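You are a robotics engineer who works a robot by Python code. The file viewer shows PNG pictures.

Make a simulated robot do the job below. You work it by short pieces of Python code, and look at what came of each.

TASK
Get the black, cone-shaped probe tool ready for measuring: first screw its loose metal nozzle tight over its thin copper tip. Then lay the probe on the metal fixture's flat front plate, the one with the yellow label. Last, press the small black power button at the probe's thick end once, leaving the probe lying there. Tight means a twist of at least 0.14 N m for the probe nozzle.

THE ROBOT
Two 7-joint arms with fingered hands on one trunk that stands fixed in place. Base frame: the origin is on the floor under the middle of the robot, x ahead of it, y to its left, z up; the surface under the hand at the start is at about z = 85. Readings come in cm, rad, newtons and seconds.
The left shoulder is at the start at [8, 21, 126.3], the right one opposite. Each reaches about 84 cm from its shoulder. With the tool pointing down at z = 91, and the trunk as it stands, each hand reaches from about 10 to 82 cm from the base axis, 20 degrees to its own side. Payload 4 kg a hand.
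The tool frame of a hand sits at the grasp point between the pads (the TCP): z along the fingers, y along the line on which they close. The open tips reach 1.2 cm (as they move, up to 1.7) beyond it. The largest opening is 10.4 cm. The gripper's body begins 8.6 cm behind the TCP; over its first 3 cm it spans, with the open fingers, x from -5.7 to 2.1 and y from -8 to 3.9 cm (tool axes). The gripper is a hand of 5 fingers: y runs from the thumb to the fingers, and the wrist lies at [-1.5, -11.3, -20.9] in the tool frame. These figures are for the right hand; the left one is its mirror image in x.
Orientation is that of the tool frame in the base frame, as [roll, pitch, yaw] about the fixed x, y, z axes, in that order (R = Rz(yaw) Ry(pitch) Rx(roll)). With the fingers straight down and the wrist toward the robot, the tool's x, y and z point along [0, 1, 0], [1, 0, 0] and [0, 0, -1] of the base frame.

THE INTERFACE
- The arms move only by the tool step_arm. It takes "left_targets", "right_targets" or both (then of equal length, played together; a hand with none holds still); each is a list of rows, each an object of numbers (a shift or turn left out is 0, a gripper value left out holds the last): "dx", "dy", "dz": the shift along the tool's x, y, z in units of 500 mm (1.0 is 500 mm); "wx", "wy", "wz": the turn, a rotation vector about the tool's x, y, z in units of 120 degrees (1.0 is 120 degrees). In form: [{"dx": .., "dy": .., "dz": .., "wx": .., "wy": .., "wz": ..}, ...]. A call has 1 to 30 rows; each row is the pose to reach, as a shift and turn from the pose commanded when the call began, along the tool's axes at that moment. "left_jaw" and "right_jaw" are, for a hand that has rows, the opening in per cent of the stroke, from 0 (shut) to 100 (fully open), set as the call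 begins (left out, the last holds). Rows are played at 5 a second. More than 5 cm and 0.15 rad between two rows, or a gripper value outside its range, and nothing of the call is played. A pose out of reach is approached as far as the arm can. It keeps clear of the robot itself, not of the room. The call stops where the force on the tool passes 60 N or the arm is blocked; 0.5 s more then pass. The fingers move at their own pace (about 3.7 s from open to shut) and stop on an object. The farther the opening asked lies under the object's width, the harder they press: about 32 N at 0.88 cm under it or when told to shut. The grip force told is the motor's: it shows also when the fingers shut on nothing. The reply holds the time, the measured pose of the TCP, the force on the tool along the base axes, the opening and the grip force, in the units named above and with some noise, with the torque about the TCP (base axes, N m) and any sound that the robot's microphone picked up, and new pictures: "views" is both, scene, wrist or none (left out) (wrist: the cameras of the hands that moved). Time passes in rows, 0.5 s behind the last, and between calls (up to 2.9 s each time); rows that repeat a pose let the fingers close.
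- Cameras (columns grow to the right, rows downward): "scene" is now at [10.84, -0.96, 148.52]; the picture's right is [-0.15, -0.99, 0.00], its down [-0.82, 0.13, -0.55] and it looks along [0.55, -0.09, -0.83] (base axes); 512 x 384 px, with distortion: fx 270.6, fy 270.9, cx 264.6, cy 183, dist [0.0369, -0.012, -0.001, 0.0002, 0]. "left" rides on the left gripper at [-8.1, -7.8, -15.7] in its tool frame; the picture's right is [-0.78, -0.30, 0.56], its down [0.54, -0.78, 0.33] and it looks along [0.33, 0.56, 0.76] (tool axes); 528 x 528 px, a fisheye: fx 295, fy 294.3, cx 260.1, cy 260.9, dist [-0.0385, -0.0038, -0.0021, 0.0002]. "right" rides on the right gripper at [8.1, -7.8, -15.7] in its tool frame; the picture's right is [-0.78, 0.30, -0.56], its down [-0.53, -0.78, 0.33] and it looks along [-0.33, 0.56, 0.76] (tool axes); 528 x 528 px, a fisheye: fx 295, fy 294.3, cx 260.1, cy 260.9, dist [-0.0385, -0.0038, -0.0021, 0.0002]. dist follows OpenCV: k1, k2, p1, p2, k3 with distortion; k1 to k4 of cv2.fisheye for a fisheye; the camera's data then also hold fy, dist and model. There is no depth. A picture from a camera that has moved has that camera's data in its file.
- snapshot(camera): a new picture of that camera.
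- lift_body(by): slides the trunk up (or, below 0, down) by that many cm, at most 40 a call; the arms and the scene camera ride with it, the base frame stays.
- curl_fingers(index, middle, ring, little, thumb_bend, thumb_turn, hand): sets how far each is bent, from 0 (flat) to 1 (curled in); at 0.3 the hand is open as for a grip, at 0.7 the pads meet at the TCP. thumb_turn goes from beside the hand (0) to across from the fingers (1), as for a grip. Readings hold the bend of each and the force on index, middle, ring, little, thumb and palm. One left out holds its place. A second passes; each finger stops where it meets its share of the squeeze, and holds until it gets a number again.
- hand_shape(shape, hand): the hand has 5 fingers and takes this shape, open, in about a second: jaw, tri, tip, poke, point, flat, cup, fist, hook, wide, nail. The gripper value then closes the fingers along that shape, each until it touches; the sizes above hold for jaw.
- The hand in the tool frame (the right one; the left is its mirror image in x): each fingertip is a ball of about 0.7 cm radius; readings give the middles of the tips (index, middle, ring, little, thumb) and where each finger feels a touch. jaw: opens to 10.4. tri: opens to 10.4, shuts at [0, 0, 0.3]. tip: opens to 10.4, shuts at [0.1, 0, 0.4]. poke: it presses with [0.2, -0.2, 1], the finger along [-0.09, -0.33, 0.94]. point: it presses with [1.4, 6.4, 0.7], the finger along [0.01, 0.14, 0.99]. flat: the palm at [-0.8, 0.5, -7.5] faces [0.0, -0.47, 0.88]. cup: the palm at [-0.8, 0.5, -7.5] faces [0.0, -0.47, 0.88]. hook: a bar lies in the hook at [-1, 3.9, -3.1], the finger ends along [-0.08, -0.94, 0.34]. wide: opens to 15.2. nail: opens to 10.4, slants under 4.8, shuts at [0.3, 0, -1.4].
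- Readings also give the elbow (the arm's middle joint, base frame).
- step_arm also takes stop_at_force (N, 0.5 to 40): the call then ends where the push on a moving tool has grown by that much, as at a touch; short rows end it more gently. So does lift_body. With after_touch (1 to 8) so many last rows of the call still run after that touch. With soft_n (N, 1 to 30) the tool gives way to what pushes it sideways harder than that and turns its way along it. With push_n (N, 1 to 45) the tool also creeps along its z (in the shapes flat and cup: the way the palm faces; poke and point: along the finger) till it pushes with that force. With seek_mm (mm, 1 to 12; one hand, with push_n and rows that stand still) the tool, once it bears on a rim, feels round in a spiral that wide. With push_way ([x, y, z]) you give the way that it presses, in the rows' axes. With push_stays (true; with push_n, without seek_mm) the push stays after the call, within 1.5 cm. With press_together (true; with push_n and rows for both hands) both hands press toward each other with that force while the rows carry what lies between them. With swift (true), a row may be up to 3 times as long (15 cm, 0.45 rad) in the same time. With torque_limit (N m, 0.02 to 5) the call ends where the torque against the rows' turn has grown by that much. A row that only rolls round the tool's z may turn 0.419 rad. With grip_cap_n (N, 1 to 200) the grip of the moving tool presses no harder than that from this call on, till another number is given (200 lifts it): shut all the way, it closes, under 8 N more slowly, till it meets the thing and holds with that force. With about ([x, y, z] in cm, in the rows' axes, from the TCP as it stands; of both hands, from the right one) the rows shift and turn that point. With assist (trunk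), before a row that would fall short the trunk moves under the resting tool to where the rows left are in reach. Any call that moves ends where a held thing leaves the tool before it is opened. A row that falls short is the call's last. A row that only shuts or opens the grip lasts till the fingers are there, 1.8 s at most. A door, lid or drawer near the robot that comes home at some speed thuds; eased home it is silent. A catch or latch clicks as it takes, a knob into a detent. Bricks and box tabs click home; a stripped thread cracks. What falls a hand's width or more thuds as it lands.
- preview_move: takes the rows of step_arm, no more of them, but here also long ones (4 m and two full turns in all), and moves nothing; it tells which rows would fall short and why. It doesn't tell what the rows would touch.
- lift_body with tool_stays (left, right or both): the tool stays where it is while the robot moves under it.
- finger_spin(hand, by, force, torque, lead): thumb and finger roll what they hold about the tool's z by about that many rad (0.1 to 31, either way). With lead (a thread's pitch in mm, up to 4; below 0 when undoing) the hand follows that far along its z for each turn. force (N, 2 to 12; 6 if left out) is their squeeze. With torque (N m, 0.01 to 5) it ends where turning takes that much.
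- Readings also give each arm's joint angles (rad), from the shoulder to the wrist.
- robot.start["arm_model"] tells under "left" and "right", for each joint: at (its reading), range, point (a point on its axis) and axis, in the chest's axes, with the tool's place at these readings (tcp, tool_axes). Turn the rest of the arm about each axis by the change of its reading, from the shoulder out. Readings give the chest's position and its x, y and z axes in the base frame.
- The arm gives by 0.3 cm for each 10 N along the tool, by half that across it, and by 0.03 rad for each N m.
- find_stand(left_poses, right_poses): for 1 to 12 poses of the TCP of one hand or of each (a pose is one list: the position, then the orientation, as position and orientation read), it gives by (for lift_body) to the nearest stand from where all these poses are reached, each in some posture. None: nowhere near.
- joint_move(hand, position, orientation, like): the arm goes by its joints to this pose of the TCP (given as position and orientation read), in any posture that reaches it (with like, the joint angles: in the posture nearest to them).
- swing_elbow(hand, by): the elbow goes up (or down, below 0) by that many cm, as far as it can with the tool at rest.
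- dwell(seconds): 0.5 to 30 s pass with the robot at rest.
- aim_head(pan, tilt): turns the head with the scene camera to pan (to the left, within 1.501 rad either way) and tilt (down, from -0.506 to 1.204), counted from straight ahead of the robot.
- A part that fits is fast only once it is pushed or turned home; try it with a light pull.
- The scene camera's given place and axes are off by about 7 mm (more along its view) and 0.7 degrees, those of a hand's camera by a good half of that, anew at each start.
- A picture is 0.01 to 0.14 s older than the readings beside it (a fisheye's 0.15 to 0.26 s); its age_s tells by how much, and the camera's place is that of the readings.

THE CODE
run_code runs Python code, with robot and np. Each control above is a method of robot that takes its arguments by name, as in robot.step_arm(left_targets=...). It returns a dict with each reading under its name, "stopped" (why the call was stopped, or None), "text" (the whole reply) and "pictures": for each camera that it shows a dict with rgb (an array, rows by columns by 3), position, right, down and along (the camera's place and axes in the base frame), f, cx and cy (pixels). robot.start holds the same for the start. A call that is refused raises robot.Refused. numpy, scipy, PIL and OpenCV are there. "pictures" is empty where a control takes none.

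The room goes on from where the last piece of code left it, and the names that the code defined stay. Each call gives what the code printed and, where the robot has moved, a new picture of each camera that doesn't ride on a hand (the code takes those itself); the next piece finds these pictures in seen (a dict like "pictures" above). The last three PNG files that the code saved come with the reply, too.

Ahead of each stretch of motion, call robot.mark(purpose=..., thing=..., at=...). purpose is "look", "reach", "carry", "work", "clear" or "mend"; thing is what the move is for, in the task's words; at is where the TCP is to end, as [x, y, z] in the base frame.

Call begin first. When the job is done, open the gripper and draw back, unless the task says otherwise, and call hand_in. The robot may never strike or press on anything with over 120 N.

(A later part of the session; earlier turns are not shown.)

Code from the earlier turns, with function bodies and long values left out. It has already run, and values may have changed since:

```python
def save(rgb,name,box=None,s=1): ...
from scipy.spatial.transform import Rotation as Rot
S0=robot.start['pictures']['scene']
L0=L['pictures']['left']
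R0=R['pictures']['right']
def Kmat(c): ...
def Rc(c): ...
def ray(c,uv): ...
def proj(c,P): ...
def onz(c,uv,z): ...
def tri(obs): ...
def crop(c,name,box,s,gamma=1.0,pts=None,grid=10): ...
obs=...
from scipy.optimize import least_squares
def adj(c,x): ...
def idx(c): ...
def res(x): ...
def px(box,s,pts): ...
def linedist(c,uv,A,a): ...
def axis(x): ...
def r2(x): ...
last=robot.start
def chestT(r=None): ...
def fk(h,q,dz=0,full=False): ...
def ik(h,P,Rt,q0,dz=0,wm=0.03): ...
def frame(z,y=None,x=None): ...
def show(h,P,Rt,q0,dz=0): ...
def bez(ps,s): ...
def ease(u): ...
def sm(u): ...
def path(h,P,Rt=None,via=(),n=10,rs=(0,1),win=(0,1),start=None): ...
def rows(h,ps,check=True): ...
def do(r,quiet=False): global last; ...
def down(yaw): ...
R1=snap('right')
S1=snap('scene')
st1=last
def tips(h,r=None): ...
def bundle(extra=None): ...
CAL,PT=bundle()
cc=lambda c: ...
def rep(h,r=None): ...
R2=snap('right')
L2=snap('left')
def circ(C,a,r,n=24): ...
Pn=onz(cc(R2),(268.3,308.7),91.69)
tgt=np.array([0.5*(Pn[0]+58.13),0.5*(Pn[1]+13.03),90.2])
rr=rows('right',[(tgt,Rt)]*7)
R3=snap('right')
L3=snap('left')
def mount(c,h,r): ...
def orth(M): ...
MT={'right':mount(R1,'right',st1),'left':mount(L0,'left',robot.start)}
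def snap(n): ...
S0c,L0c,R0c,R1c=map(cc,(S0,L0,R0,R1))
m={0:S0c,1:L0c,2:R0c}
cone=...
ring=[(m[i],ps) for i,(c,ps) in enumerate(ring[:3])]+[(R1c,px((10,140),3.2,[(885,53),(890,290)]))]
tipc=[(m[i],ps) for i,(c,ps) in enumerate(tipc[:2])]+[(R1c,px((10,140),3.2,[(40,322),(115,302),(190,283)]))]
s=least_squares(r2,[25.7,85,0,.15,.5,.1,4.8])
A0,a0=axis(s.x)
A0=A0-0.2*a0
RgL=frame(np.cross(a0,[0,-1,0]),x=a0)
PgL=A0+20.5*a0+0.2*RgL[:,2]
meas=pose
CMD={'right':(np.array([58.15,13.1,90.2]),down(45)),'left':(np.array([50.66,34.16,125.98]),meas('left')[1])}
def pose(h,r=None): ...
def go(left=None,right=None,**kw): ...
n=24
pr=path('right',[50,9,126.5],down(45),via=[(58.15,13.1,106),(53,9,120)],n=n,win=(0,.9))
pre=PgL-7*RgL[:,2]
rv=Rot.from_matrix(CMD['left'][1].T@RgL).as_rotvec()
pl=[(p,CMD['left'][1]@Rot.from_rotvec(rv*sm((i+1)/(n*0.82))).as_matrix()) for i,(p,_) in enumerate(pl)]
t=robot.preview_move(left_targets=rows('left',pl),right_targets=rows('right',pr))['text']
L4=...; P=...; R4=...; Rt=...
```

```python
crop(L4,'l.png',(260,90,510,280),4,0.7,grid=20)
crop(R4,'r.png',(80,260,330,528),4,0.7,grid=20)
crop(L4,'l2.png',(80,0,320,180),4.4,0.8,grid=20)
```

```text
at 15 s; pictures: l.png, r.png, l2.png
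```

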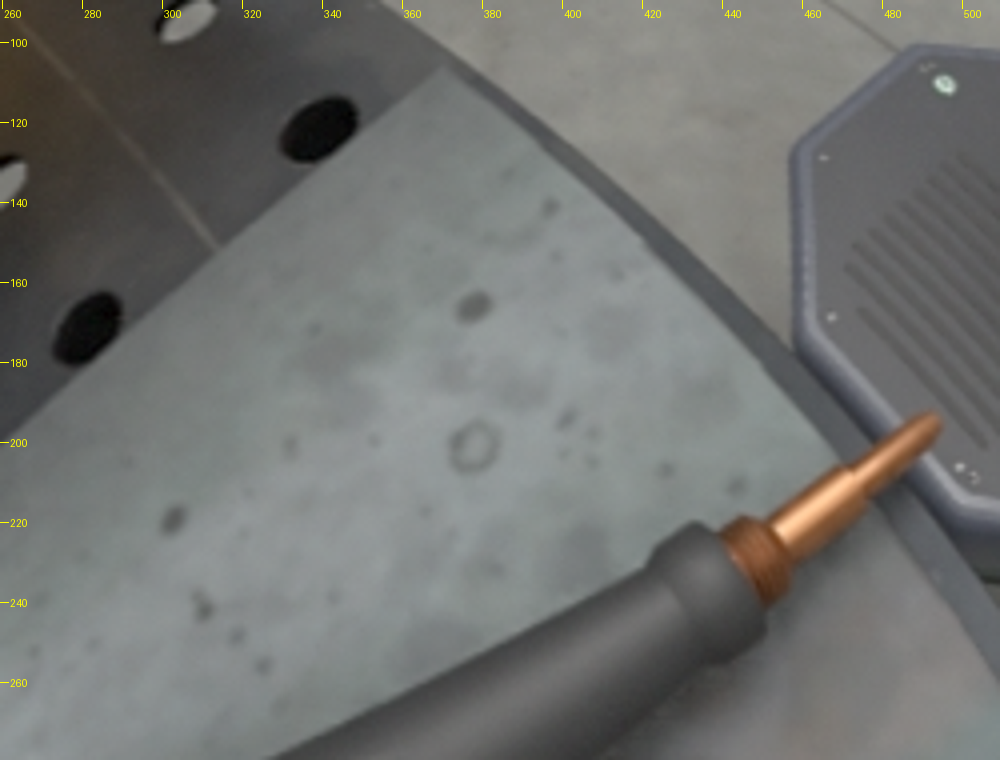

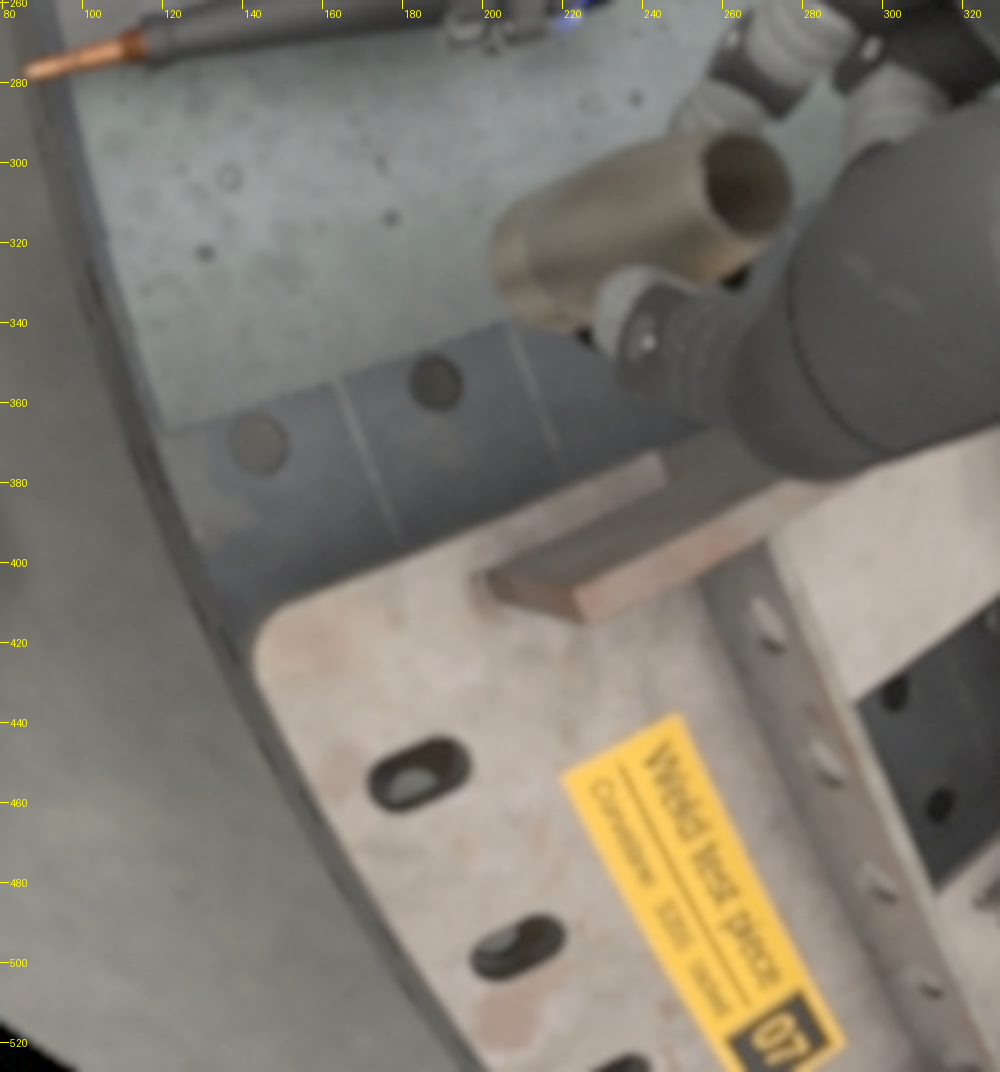

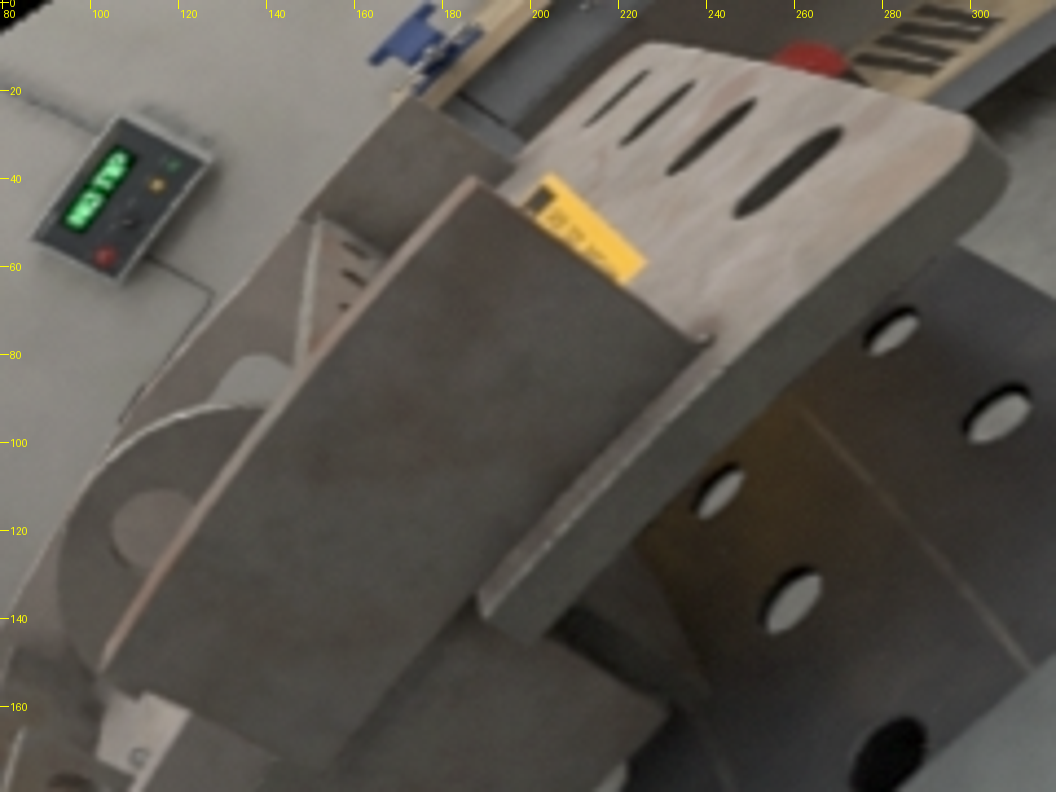

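```python
def add(c,b,s,**kw):
    for k,p in kw.items(): obs.setdefault(k,[]).append((c,px(b,s,[p])[0]))
obs['corner']=[o for o in obs['corner'] if o[0] is not L0]
add(L4,(260,90),4,tip=(935,419),s1=(474,446),s4=(474,306),h4=(319,129),h3=(88,329))
add(R4,(80,260),4,tip=(27,73),s1=(230,178),s4=(205,253),h4=(258,443),h3=(436,383),label_nl=(559,775),label_fl=(679,712),slot1=(419,774),slot2=(518,948),corner=(656,449),label_fr=(848,1044))
add(L4,(80,0),4.4,weld=(704,337),label_nr=(550,172),slot1=(788,172),slot2=(711,137),slot3=(657,113),slot4=(616,98),corner=(487,618),label_nl=(648,262),ribtop=(479,181))
add(S1,(220,70),4.6,slot2=(455,455),label_fr=(694,249))
CAL,PT=bundle()
S0c,L0c,R0c,R1c,L4c=map(cc,(S0,L0,R0,R1,L4))
m=[S0c,L0c,R0c,R1c]
cone=[(m[i],ps) for i,(c,ps) in enumerate(cone[:4])]+[(L4c,px((260,90),4,[(640,567),(460,663),(290,748),(690,680),(610,750)]))]
ring=[(m[i],ps) for i,(c,ps) in enumerate(ring[:4])]
tipc=[([S0c,L0c,R1c][i],ps) for i,(c,ps) in enumerate(tipc[:3])]+[(L4c,px((260,90),4,[(930,423),(855,485),(785,537)]))]
s=least_squares(r2,[25.7,85,0,.15,.5,.1,4.8]); print(s.x.round(3),np.std(s.fun))
A0,a0=axis(s.x); A0=A0+((PT['tip']-A0)@a0)*a0; print(A0,a0,np.degrees(np.arcsin(a0[2])))
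print([tuple(float(v) for v in np.round(linedist(L4c,p,A0,a0),2)) for p in px((260,90),4,[(938,416),(915,415),(936,439),(852,465),(871,493),(838,468),(865,508),(768,519),(797,560),(748,516),(792,585),(722,527),(770,606),(698,521),(766,628)])])
t=(PT['button']-A0)@a0; print('button',t,PT['button']-A0-t*a0)
```

```text
15.217496246427295
[[ 0.0048 -0.3178  0.8552 -0.0032  0.0016 -0.0038]
 [ 0.2227  0.1393 -0.5023 -0.0019  0.004  -0.002 ]
 [ 0.2679  0.1207  0.1736 -0.0012  0.0009  0.002 ]
 [ 0.0034 -0.0004  0.0238 -0.0007  0.0001 -0.0002]
 [ 0.0172  0.0001 -0.0131 -0.0006  0.0005 -0.0008]
 [ 0.0004  0.0127 -0.0104  0.0002  0.0001  0.0003]
 [-0.0032 -0.0078 -0.0103  0.0005  0.     -0.    ]
 [ 0.0088  0.0426 -0.0159 -0.0005  0.0006 -0.0007]
 [-0.0193  0.004  -0.0088  0.0001 -0.0011  0.0004]
 [ 0.0312 -0.0327  0.045   0.0002  0.0006  0.0006]]
weld [54.82 -2.84 95.02]
label_nr [ 54.4  -38.19  94.81]
slot3 [ 48.7  -30.76  94.65]
slot4 [ 48.66 -41.18  94.63]
corner [65.33 -0.95 94.64]
h1 [80.1   4.98 84.68]
h2 [70.11  5.01 84.68]
h3 [60.07  4.99 84.68]
h4 [50.01  4.98 84.68]
ribtop [ 55.11  -2.65 103.51]
noz [58.06 12.98 91.79]
button [73.37 25.05 93.64]
tip [43.85 25.03 85.76]
s1 [52.93 17.84 85.16]
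s2 [77.56 16.34 85.16]
s3 [74.56 16.74 85.16]
s4 [50.56 14.56 85.16]
label_fl [ 61.07 -13.02  94.92]
label_nl [ 54.44 -13.02  94.75]
slot1 [ 48.69 -10.01  94.68]
slot2 [ 48.7  -20.38  94.66]
label_fr [ 61.11 -38.16  94.97]
[25.036 85.86   0.001  0.126  0.33   0.106  4.373] 0.09945778316011888
[43.84487802 25.03579612 85.82371551] [0.99213279 0.0005765  0.12518866] 7.191650858147207
[(-0.11, -0.02), (0.42, -0.34), (0.28, 0.34), (2.52, -0.35), (2.49, 0.36), (2.85, -0.47), (2.82, 0.53), (4.93, -0.51), (4.86, 0.52), (5.29, -0.8), (5.27, 0.87), (5.92, -0.93), (5.94, 0.94), (6.31, -1.32), (6.28, 1.25)]
button 30.268135076852197 [-0.50763939 -0.00269227  4.02310583]
at 15 s; pictures: none, as the robot has not moved
```

```python
RgL=frame(np.cross(a0,[0,-1,0]),x=a0); PgL=A0+20.5*a0+0.2*RgL[:,2]; print(PgL)
robot.mark(purpose='reach',thing='black cone-shaped probe',at=PgL.round(1).tolist())
pl=path('left',PgL,RgL,n=6)
t=robot.preview_move(left_targets=rows('left',pl))['text']; print(t)
if t.startswith('every row'):
    r=go(left=pl,left_jaw=66)
    if not r['stopped'] and np.linalg.norm(r['left_contact_force'])<4:
        r=go(left=[pose('left')]*6,left_jaw=0)
    L5=snap('left'); R5=snap('right')
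    crop(L5,'l.png',(0,0,528,528),2,0.7,grid=50,pts=proj(cc(L5),np.r_[circ(A0+28.6*a0,a0,4.39),circ(A0+6.3*a0,a0,1.35),[A0,PT['button']],tips('left')]))
    crop(R5,'r.png',(70,180,270,330),5,0.7,grid=20)
```

```text
[64.20863789 25.04761441 88.19165647]
left max step 1.56 cm 0.000 rad
every row is in reach
left fingertips at the last pose, as now bent (base frame): [[63.6, 20.0, 87.8], [65.3, 20.1, 88.0], [66.8, 20.0, 88.6], [68.2, 20.0, 90.3], [64.2, 29.8, 88.0]]
left max step 1.56 cm 0.000 rad
t 16.7 stopped: None
  left_position [64.42, 25.05, 88.0]
  left_orientation [-3.142, -0.125, -0.003]
  left_contact_force [-0.7, -0.2, 0.1]
  left_wrist_torque [0.0, 0.0, -0.02]
  left_width 6.94
  left_gripper_force 0.0
  left_shape jaw
  left_bend [0.44, 0.44, 0.43, 0.45, 0.43, 0.99]
  left_finger forces [0.0, 0.1, 0.0, 0.0, 0.0, 0.1]
  left_fingertips [[-0.58, 4.09, 0.44], [1.14, 4.03, 0.45], [2.66, 4.12, -0.02], [4.19, 4.1, -1.18], [0.05, -4.24, 0.29]]
  left_joint angles [0.332, 1.22, -0.778, 0.166, 1.407, -1.417, -1.962]
  left_elbow [33.62, 31.4, 114.68]
  left joints allow a turn about the tool's z of [0.0, -3.491]
  cmd [64.21 25.05 88.19]
left max step 0.00 cm 0.000 rad
t 19.9 stopped: None
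  left_position [64.35, 25.11, 87.92]
  left_orientation [-3.14, -0.125, -0.003]
  left_contact_force [-0.2, -0.7, 0.1]
  left_mean force [-0.3, -0.74, -0.05]
  left_wrist_torque [0.02, -0.04, 0.0]
  left_width 3.85
  left_gripper_force 31.9
  left_shape jaw
  left_bend [0.54, 0.53, 0.51, 0.46, 0.55, 1.0]
  left_finger forces [16.9, 8.4, 3.2, 0.0, 28.7, 0.0]
  left_fingertips [[-0.56, 2.85, 0.42], [1.17, 3.05, 0.33], [2.65, 3.2, 0.01], [4.15, 3.9, -1.05], [-0.09, -2.79, 0.37]]
  left_touch [[-0.51, 2.46, 0.18], [1.22, 2.52, 0.28], [2.81, 2.64, -0.12], None, [-0.07, -2.41, 0.19]]
  left_joint angles [0.332, 1.22, -0.778, 0.164, 1.407, -1.417, -1.963]
  left_elbow [33.64, 31.34, 114.59]
  left joints allow a turn about the tool's z of [0.0, -3.491]
  cmd [64.21 25.05 88.19]
at 20 s; pictures: scene, l.png, r.png
```

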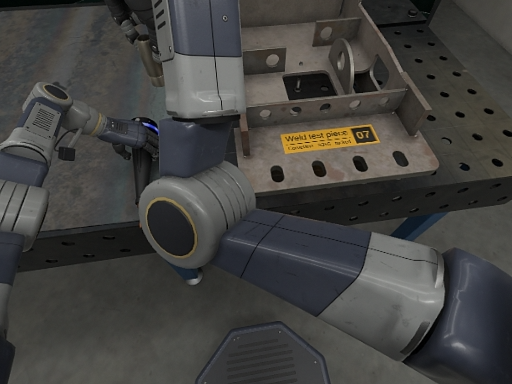

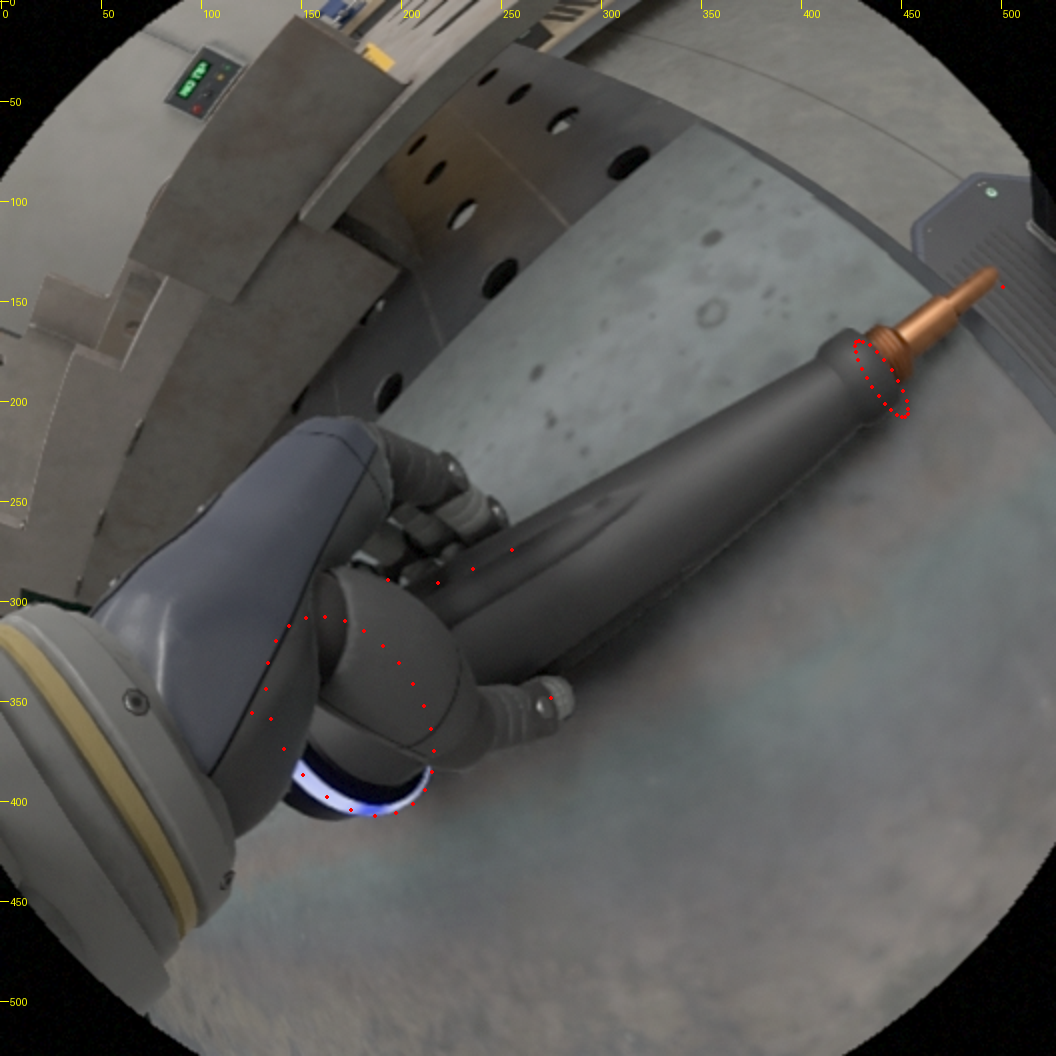

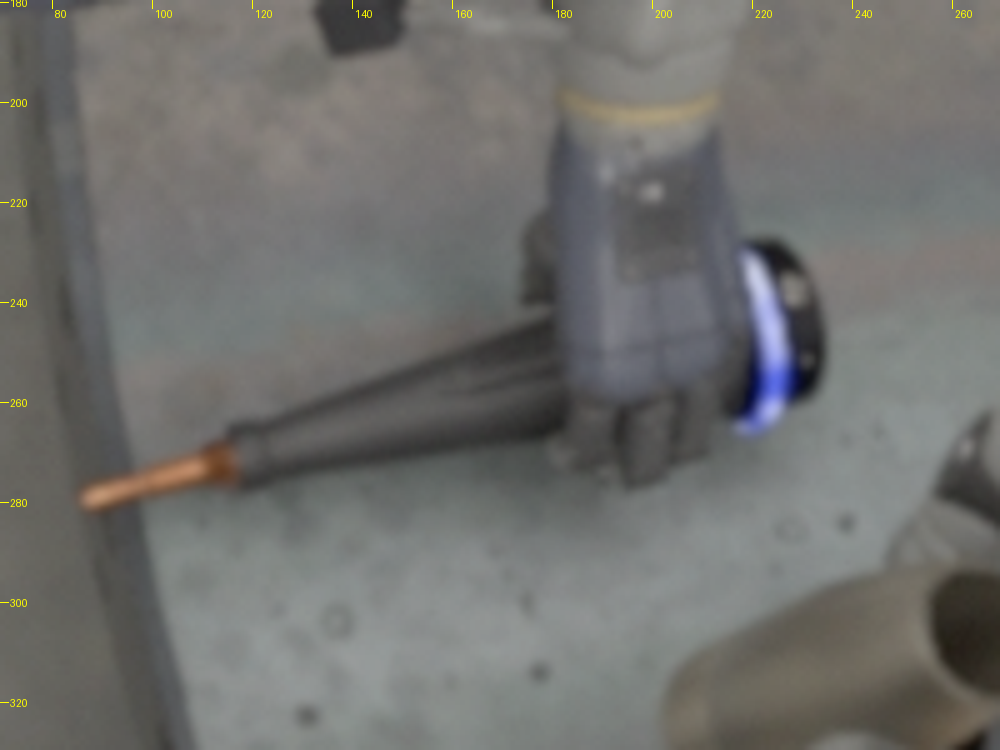

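```python
psi=np.radians(-70); Rup=frame([np.cos(psi),np.sin(psi),0],x=[0,0,-1])
robot.mark(purpose='carry',thing='black cone-shaped probe',at=[50,9,99])
p1=path('left',[62.8,24.5,93.5],RgL@Rot.from_rotvec(0.04*Rot.from_matrix(RgL.T@Rup).as_rotvec()).as_matrix(),via=[(63.9,25.05,91.5)],n=5,rs=(0.4,1))
p2=path('left',[50,9,99],Rup,via=[(60,23.5,102),(53,17,99.5)],n=24,start=p1[-1])
t=robot.preview_move(left_targets=rows('left',p1+p2))['text']; print(t)
if t.startswith('every row'):
    go(left=p1)
    L6=snap('left'); R6=snap('right')
    crop(L6,'l.png',(0,0,528,528),2,0.7,grid=50)
    crop(R6,'r.png',(50,160,270,330),4.5,0.7,grid=20)
```

```text
left max step 1.56 cm 0.135 rad
every row is in reach
left fingertips at the last pose, as now bent (base frame): [[52.7, 9.5, 99.5], [52.8, 9.6, 97.8], [52.9, 10.0, 96.3], [53.2, 11.2, 94.8], [47.4, 7.6, 99.1]]
left max step 1.56 cm 0.044 rad
t 21.9 stopped: None
  left_position [62.67, 24.52, 93.64]
  left_orientation [3.085, -0.08, 0.06]
  left_contact_force [0.0, 0.2, -4.8]
  left_wrist_torque [0.0, 0.17, 0.0]
  left_width 3.69
  left_gripper_force 31.3
  left_shape jaw
  left_bend [0.56, 0.53, 0.51, 0.46, 0.55, 1.0]
  left_finger forces [13.8, 9.5, 4.1, 0.1, 30.1, 0.0]
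  left_fingertips [[-0.7, 2.46, 0.42], [1.05, 2.99, 0.31], [2.75, 3.3, 0.1], [4.16, 3.99, -1.13], [0.0, -2.73, 0.22]]
  left_touch [[-0.7, 2.15, 0.09], [1.14, 2.53, 0.25], [2.86, 2.82, 0.0], None, [-0.01, -2.37, 0.18]]
  left_joint angles [0.475, 1.173, -0.805, 0.513, 1.431, -1.524, -1.681]
  left_elbow [31.54, 34.78, 113.57]
  left joints allow a turn about the tool's z of [0.175, -3.665]
  cmd [62.8 24.5 93.5]
at 22 s; pictures: scene, l.png, r.png
```

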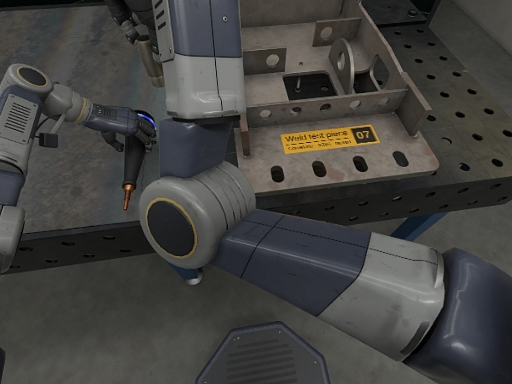

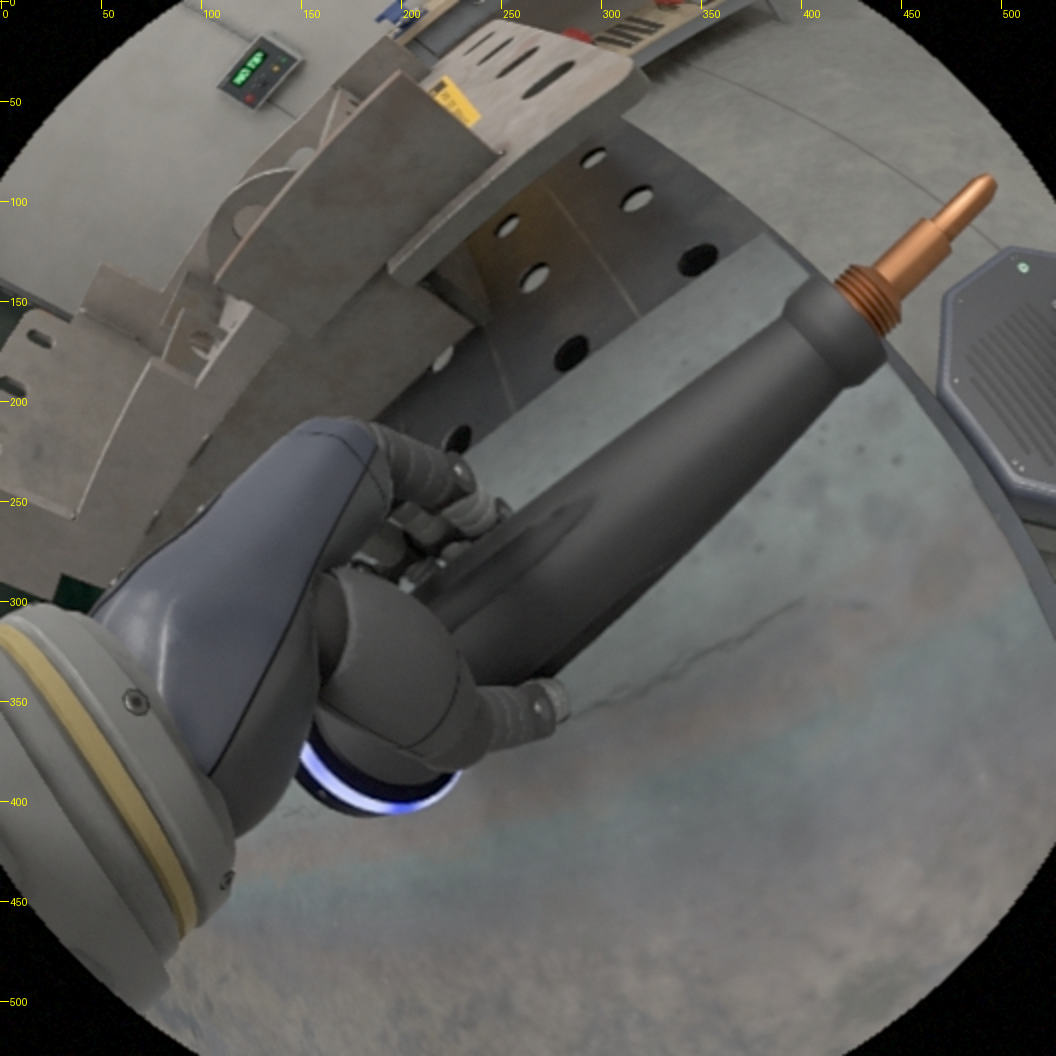

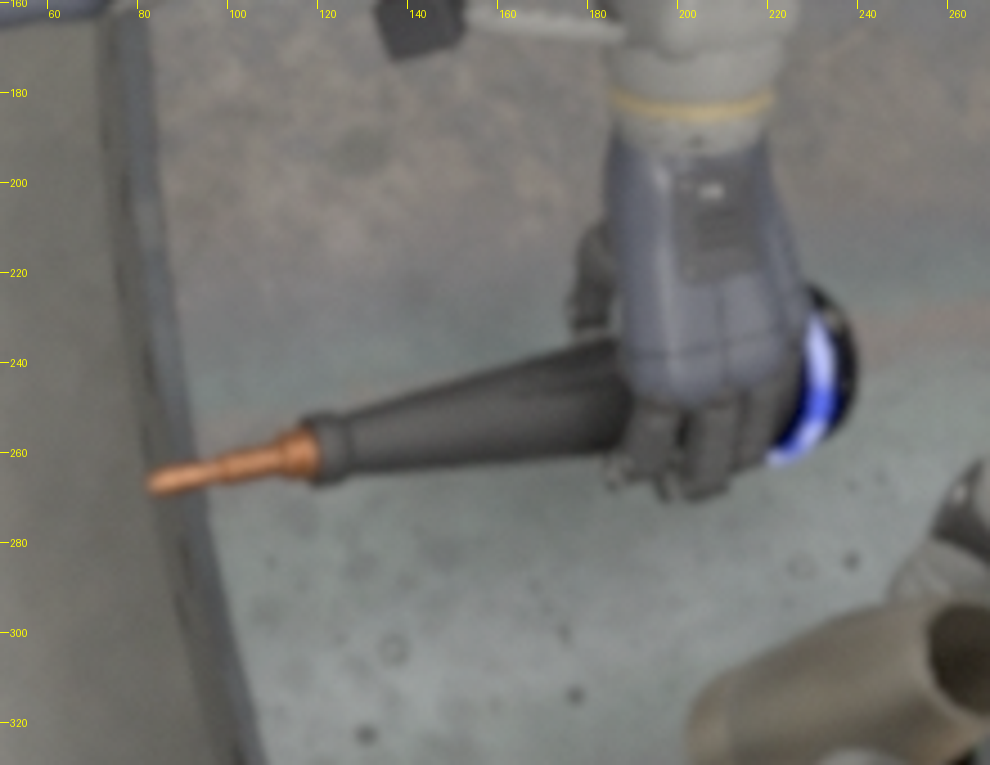

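```python
from scipy.ndimage import map_coordinates, gaussian_filter
S6=snap('scene')
PROF=[(t,0.36) for t in (0.8,1.4,2.0)]+[(t,0.52) for t in (3.1,3.7,4.3)]+[(t,1.3) for t in (6.8,7.3)]+[(t,0.33+0.106*t) for t in np.arange(9,26.5,1.0)]
def sil(c,A,a,prof):
    o=np.array(c['position']); n=np.cross(A-o,a); D=np.linalg.norm(n); n/=D
    w=(o-A)-((o-A)@a)*a; w/=np.linalg.norm(w); P=[];P2=[]
    for t,r in prof:
        sn=r/D; cs=np.sqrt(1-sn*sn)
        for sg in (1,-1):
            e=sg*cs*n+sn*w; P.append(A+t*a+r*e); P2.append(A+t*a+(r+0.1)*e)
    return proj(c,P),proj(c,P2)
def edges(c,A,a,prof,w=4,thr=4):
    img=gaussian_filter(255*(c['rgb']/255.)**0.7,(0.6,0.6,0)); U,U2=sil(c,A,a,prof); out=[]
    for u,u2 in zip(U,U2):
        nrm=(u2-u)/np.linalg.norm(u2-u); ss=np.arange(-w,w+.01,.25); q=u+ss[:,None]*nrm
        if q.min()<1 or q[:,0].max()>img.shape[1]-2 or q[:,1].max()>img.shape[0]-2: continue
        v=np.stack([map_coordinates(img[...,k],[q[:,1],q[:,0]],order=3,mode='nearest') for k in range(3)],1)
        g=np.linalg.norm(np.gradient(v,.25,axis=0),axis=1); i=g.argmax()
        if g[i]>thr and 0<i<len(ss)-1: out.append(q[i])
    return out
def rprof(t):
    return np.interp(t,[0,2.5,2.6,5,5.3,6.2,6.3,7.7,8,27.3],[.36,.36,.52,.52,.87,.87,1.3,1.3,1.18,3.22])
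def unit(v): v=np.array(v,float); return v/np.linalg.norm(v)
def fit_axis(A,a,sets,rfun,pts=(),prior=None):
    u=unit(np.cross(a,[.3,.9,.1])); v=np.cross(a,u)
    def par(x): return A+x[0]*u+x[1]*v+x[4]*a, unit(a+x[2]*u+x[3]*v)
    def f(x):
        B,b=par(x); r=[]
        for c,ps in sets:
            for p in ps:
                t,dd=linedist(c,p,B,b); r.append(abs(dd)-rfun(t))
        for c,uv,t in pts:
            o,dd=ray(c,uv); r+=list(2*np.cross(B+t*b-o,dd))
        if prior: r+=list(prior(B,b))
        r.append(0.01*x[4]); return np.array(r)
    s=least_squares(f,np.zeros(5),loss='soft_l1',f_scale=0.06); return (*par(s.x),float(np.median(abs(s.fun))))
def pover(c,A,a): return np.r_[sil(c,A,a,PROF)[0],proj(c,np.r_[circ(A+28.6*a,a,4.38),circ(A+31.8*a,a,3.7),[A]])]
L6c,R6c,S6c=map(cc,(L6,R6,S6))
tp=[(L6c,(494,89.5),0),(R6c,px((50,160),4.5,[(150,485)])[0],0),(S6c,(125.5,208.5),0)]
T,e=tri([(c,uv) for c,uv,_ in tp]); print(T,e)
P,Rt=pose('left'); A,a=T,unit(P-T); print(np.linalg.norm(P-T))
for w in (6,3):
    sets=[(c,edges(c,A,a,[p for p in PROF if p[0]<17],w if c is L6c else 2.5)) for c in (L6c,R6c,S6c)]
    A,a,e=fit_axis(A,a,sets,rprof,tp); print(A.round(2),a.round(3),e)
print('in tool: tip',Rt.T@(A-P),'axis',Rt.T@a,'t20.5',Rt.T@(A+20.5*a-P))
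print('lowest',circ(A+28.6*a,a,4.38)[:,2].min(),circ(A+31.8*a,a,3.75)[:,2].min())
crop(L6,'l.png',(120,70,528,430),2.5,0.7,grid=50,pts=pover(L6c,A,a))
crop(S6,'a.png',(90,90,190,220),7,0.6,pts=pover(S6c,A,a))
crop(L6,'l2.png',(390,80,510,200),8,0.7)
```

```text
[42.77 23.46 97.1 ] [0.02, 0.04, 0.04]
20.377499846644575
[42.77 23.52 97.11] [ 0.988  0.051 -0.146] 0.058724570283529065
[42.76 23.54 97.09] [ 0.989  0.049 -0.142] 0.06114505083644994
in tool: tip [-19.71019348   0.03003117  -5.18594562] axis [ 0.97530274 -0.0009931   0.22087005] t20.5 [ 0.28351267  0.00967271 -0.65810953]
lowest 88.71027834324714 88.87583652438559
at 22 s; pictures: l.png, a.png, l2.png
```

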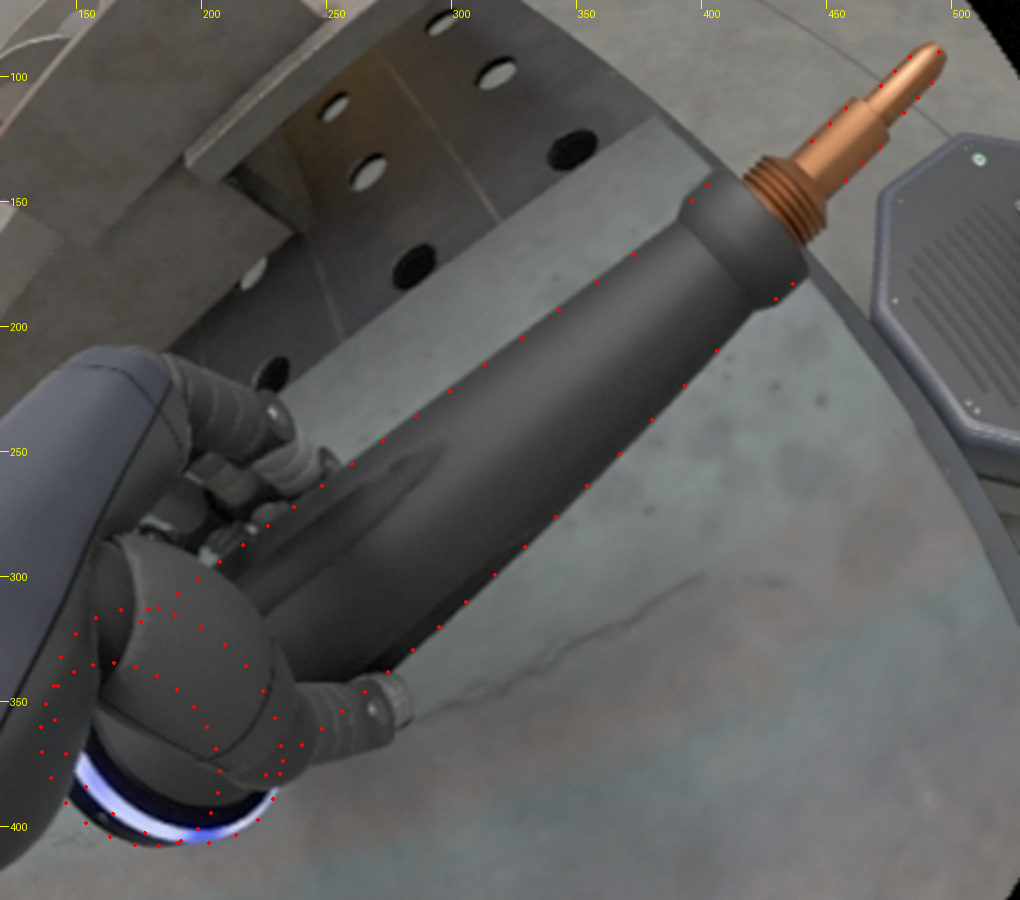

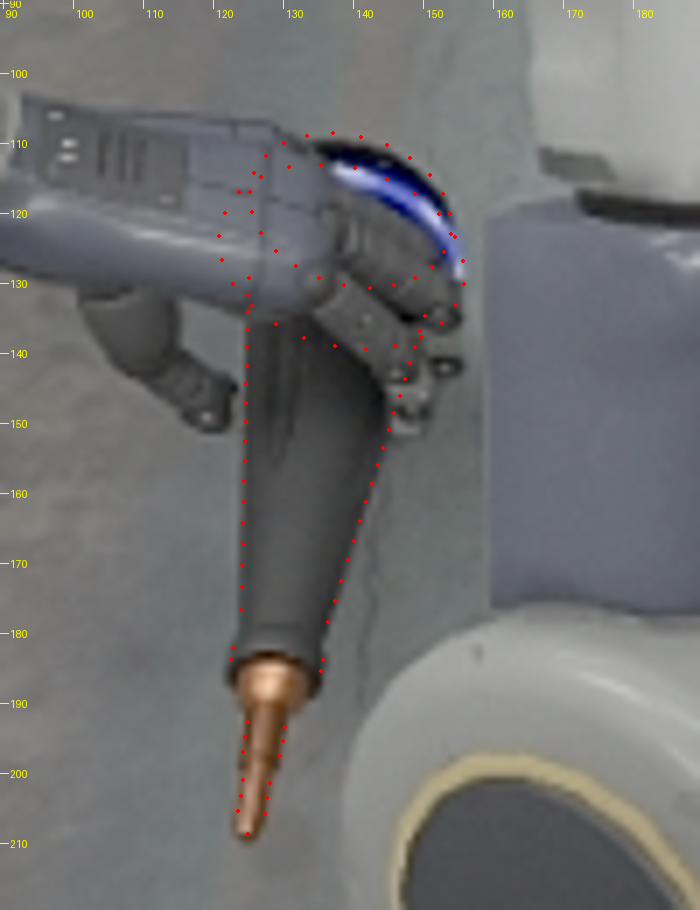

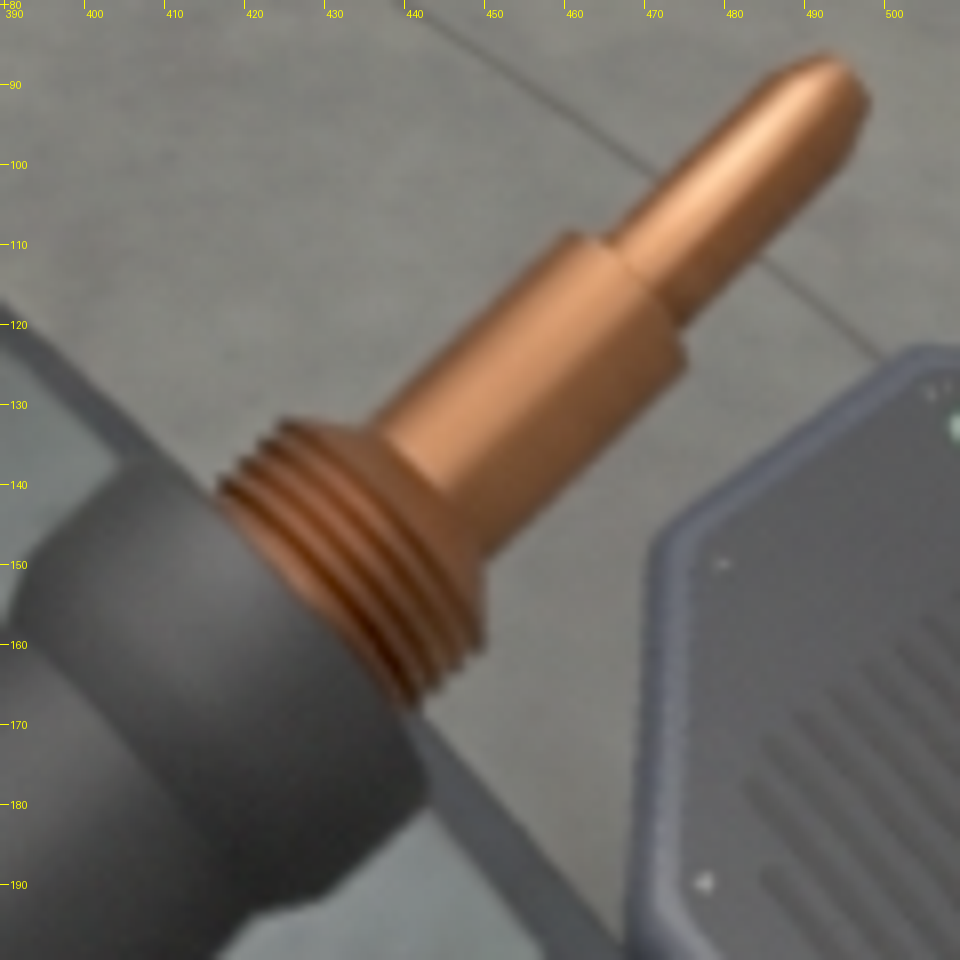

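```python
P0,R_0=pose('left'); At=R_0.T@(A-P0); at=R_0.T@a
def align(u,v):
    w=np.cross(u,v); n=np.linalg.norm(w); return Rot.from_rotvec(w/max(n,1e-12)*np.arctan2(n,np.dot(u,v))).as_matrix()
Rf=align(Rup@at,[0,0,-1])@Rup; Pf=np.array([50,9,119.2])-Rf@At; print(Pf,Rf.round(2))
def yawpath(h,Pf,Rf,via,n,pw=(0,1),yw=(0,1)):
    P0,R_0=pose(h); ang=lambda R:np.arctan2(R[1,1],R[0,1]); dy=(ang(Rf)-ang(R_0)+np.pi)%(2*np.pi)-np.pi
    Z=lambda t:Rot.from_rotvec([0,0,t]).as_matrix(); rv=Rot.from_matrix(R_0.T@Z(-dy)@Rf).as_rotvec(); out=[]
    for i in range(1,n+1):
        u=i/n; out.append((bez([P0,*via,Pf],ease(u)),Z(dy*sm((u-yw[0])/(yw[1]-yw[0])))@R_0@Rot.from_rotvec(rv*sm((u-pw[0])/(pw[1]-pw[0]))).as_matrix()))
    return out
pl=yawpath('left',Pf,Rf,[(60.5,23.5,101),(53,15,99)],24,pw=(0,.9),yw=(0.03,1))
for p,r_ in pl[1::2]:
    B=p+r_@At; b=r_@at; print(p.round(1),'tip',B.round(1),'low',round(min(circ(B+28.6*b,b,4.38)[:,2].min(),circ(B+31.8*b,b,3.75)[:,2].min()),1),'wrist',(p+r_@[1.5,-11.3,-20.9]).round(0))
t=robot.preview_move(left_targets=rows('left',pl))['text']; print(t)
if t.startswith('every row'):
    robot.mark(purpose='carry',thing='black cone-shaped probe',at=Pf.round(1).tolist())
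    go(left=pl)
    L7=snap('left'); R7=snap('right'); S7=snap('scene')
    P,Rt=pose('left'); A=P+Rt@At; a=Rt@at
    crop(L7,'l.png',(0,0,528,528),2,0.7,grid=50,pts=pover(cc(L7),A,a))
    crop(R7,'r.png',(60,230,320,420),4,0.7,grid=20,pts=pover(cc(R7),A,a))
    crop(S7,'a.png',(110,0,230,170),6,0.6,pts=pover(cc(S7),A,a))
```

```text
[50.23165928  8.33463072 98.83114439] [[-0.07  0.94  0.33]
 [ 0.21  0.34 -0.92]
 [-0.98  0.   -0.22]]
[62.6 24.4 94.2] tip [43.  22.3 99.5] low 88.7 wrist [ 63.  37. 114.]
[62.  24.  95.3] tip [ 43.5  19.8 102.8] low 88.7 wrist [ 63.  37. 115.]
[61.2 23.4 96.6] tip [ 44.6  16.9 106.5] low 88.7 wrist [ 63.  37. 116.]
[60.  22.2 97.7] tip [ 46.2  13.9 110.3] low 88.6 wrist [ 62.  38. 116.]
[58.4 20.6 98.6] tip [ 48.1  11.4 113.5] low 88.3 wrist [ 59.  38. 115.]
[56.7 18.5 99. ] tip [ 50.    9.6 116.1] low 88.0 wrist [ 56.  38. 113.]
[54.9 16.3 99.2] tip [ 51.3   8.8 117.8] low 87.6 wrist [ 51.  37. 111.]
[53.3 14.  99.1] tip [ 51.9   8.7 118.8] low 87.3 wrist [ 46.  35. 108.]
[52.  11.9 99. ] tip [ 51.8   9.1 119.2] low 87.2 wrist [ 41.  32. 106.]
[51.1 10.2 98.9] tip [ 51.1   9.6 119.3] low 87.3 wrist [ 37.  29. 103.]
[50.5  9.  98.9] tip [ 50.4   9.7 119.2] low 87.4 wrist [ 34.  26. 102.]
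[50.2  8.3 98.8] tip [ 50.    9.  119.2] low 87.4 wrist [ 33.  24. 102.]
left max step 1.45 cm 0.127 rad
every row is in reach
left fingertips at the last pose, as now bent (base frame): [[52.7, 8.5, 99.4], [53.0, 9.2, 97.7], [53.1, 9.8, 96.2], [53.2, 11.5, 95.0], [47.6, 7.0, 98.7]]
left max step 1.45 cm 0.127 rad
t 27.1 stopped: None
  left_position [50.11, 8.09, 99.06]
  left_orientation [-3.137, 1.349, 1.923]
  left_contact_force [-0.3, -1.0, -5.7]
  left_wrist_torque [-0.05, 0.01, -0.03]
  left_width 3.57
  left_gripper_force 32.3
  left_shape jaw
  left_bend [0.56, 0.53, 0.51, 0.46, 0.55, 1.0]
  left_finger forces [14.8, 7.0, 3.6, 0.1, 27.2, 0.0]
  left_fingertips [[-0.61, 2.42, 0.46], [0.97, 2.92, 0.38], [2.78, 3.21, 0.11], [4.16, 3.99, -1.13], [0.0, -2.73, 0.22]]
  left_touch [[-0.54, 2.13, 0.25], [1.12, 2.49, 0.29], [2.75, 2.68, -0.08], None, [0.05, -2.29, 0.23]]
  left_joint angles [0.838, -0.14, -0.648, 1.799, 1.129, -0.82, 0.195]
  left_elbow [3.4, 17.72, 96.68]
  left joints allow a turn about the tool's z of [2.967, -2.793]
  cmd [50.23  8.33 98.83]
at 27 s; pictures: scene, l.png, r.png, a.png
```

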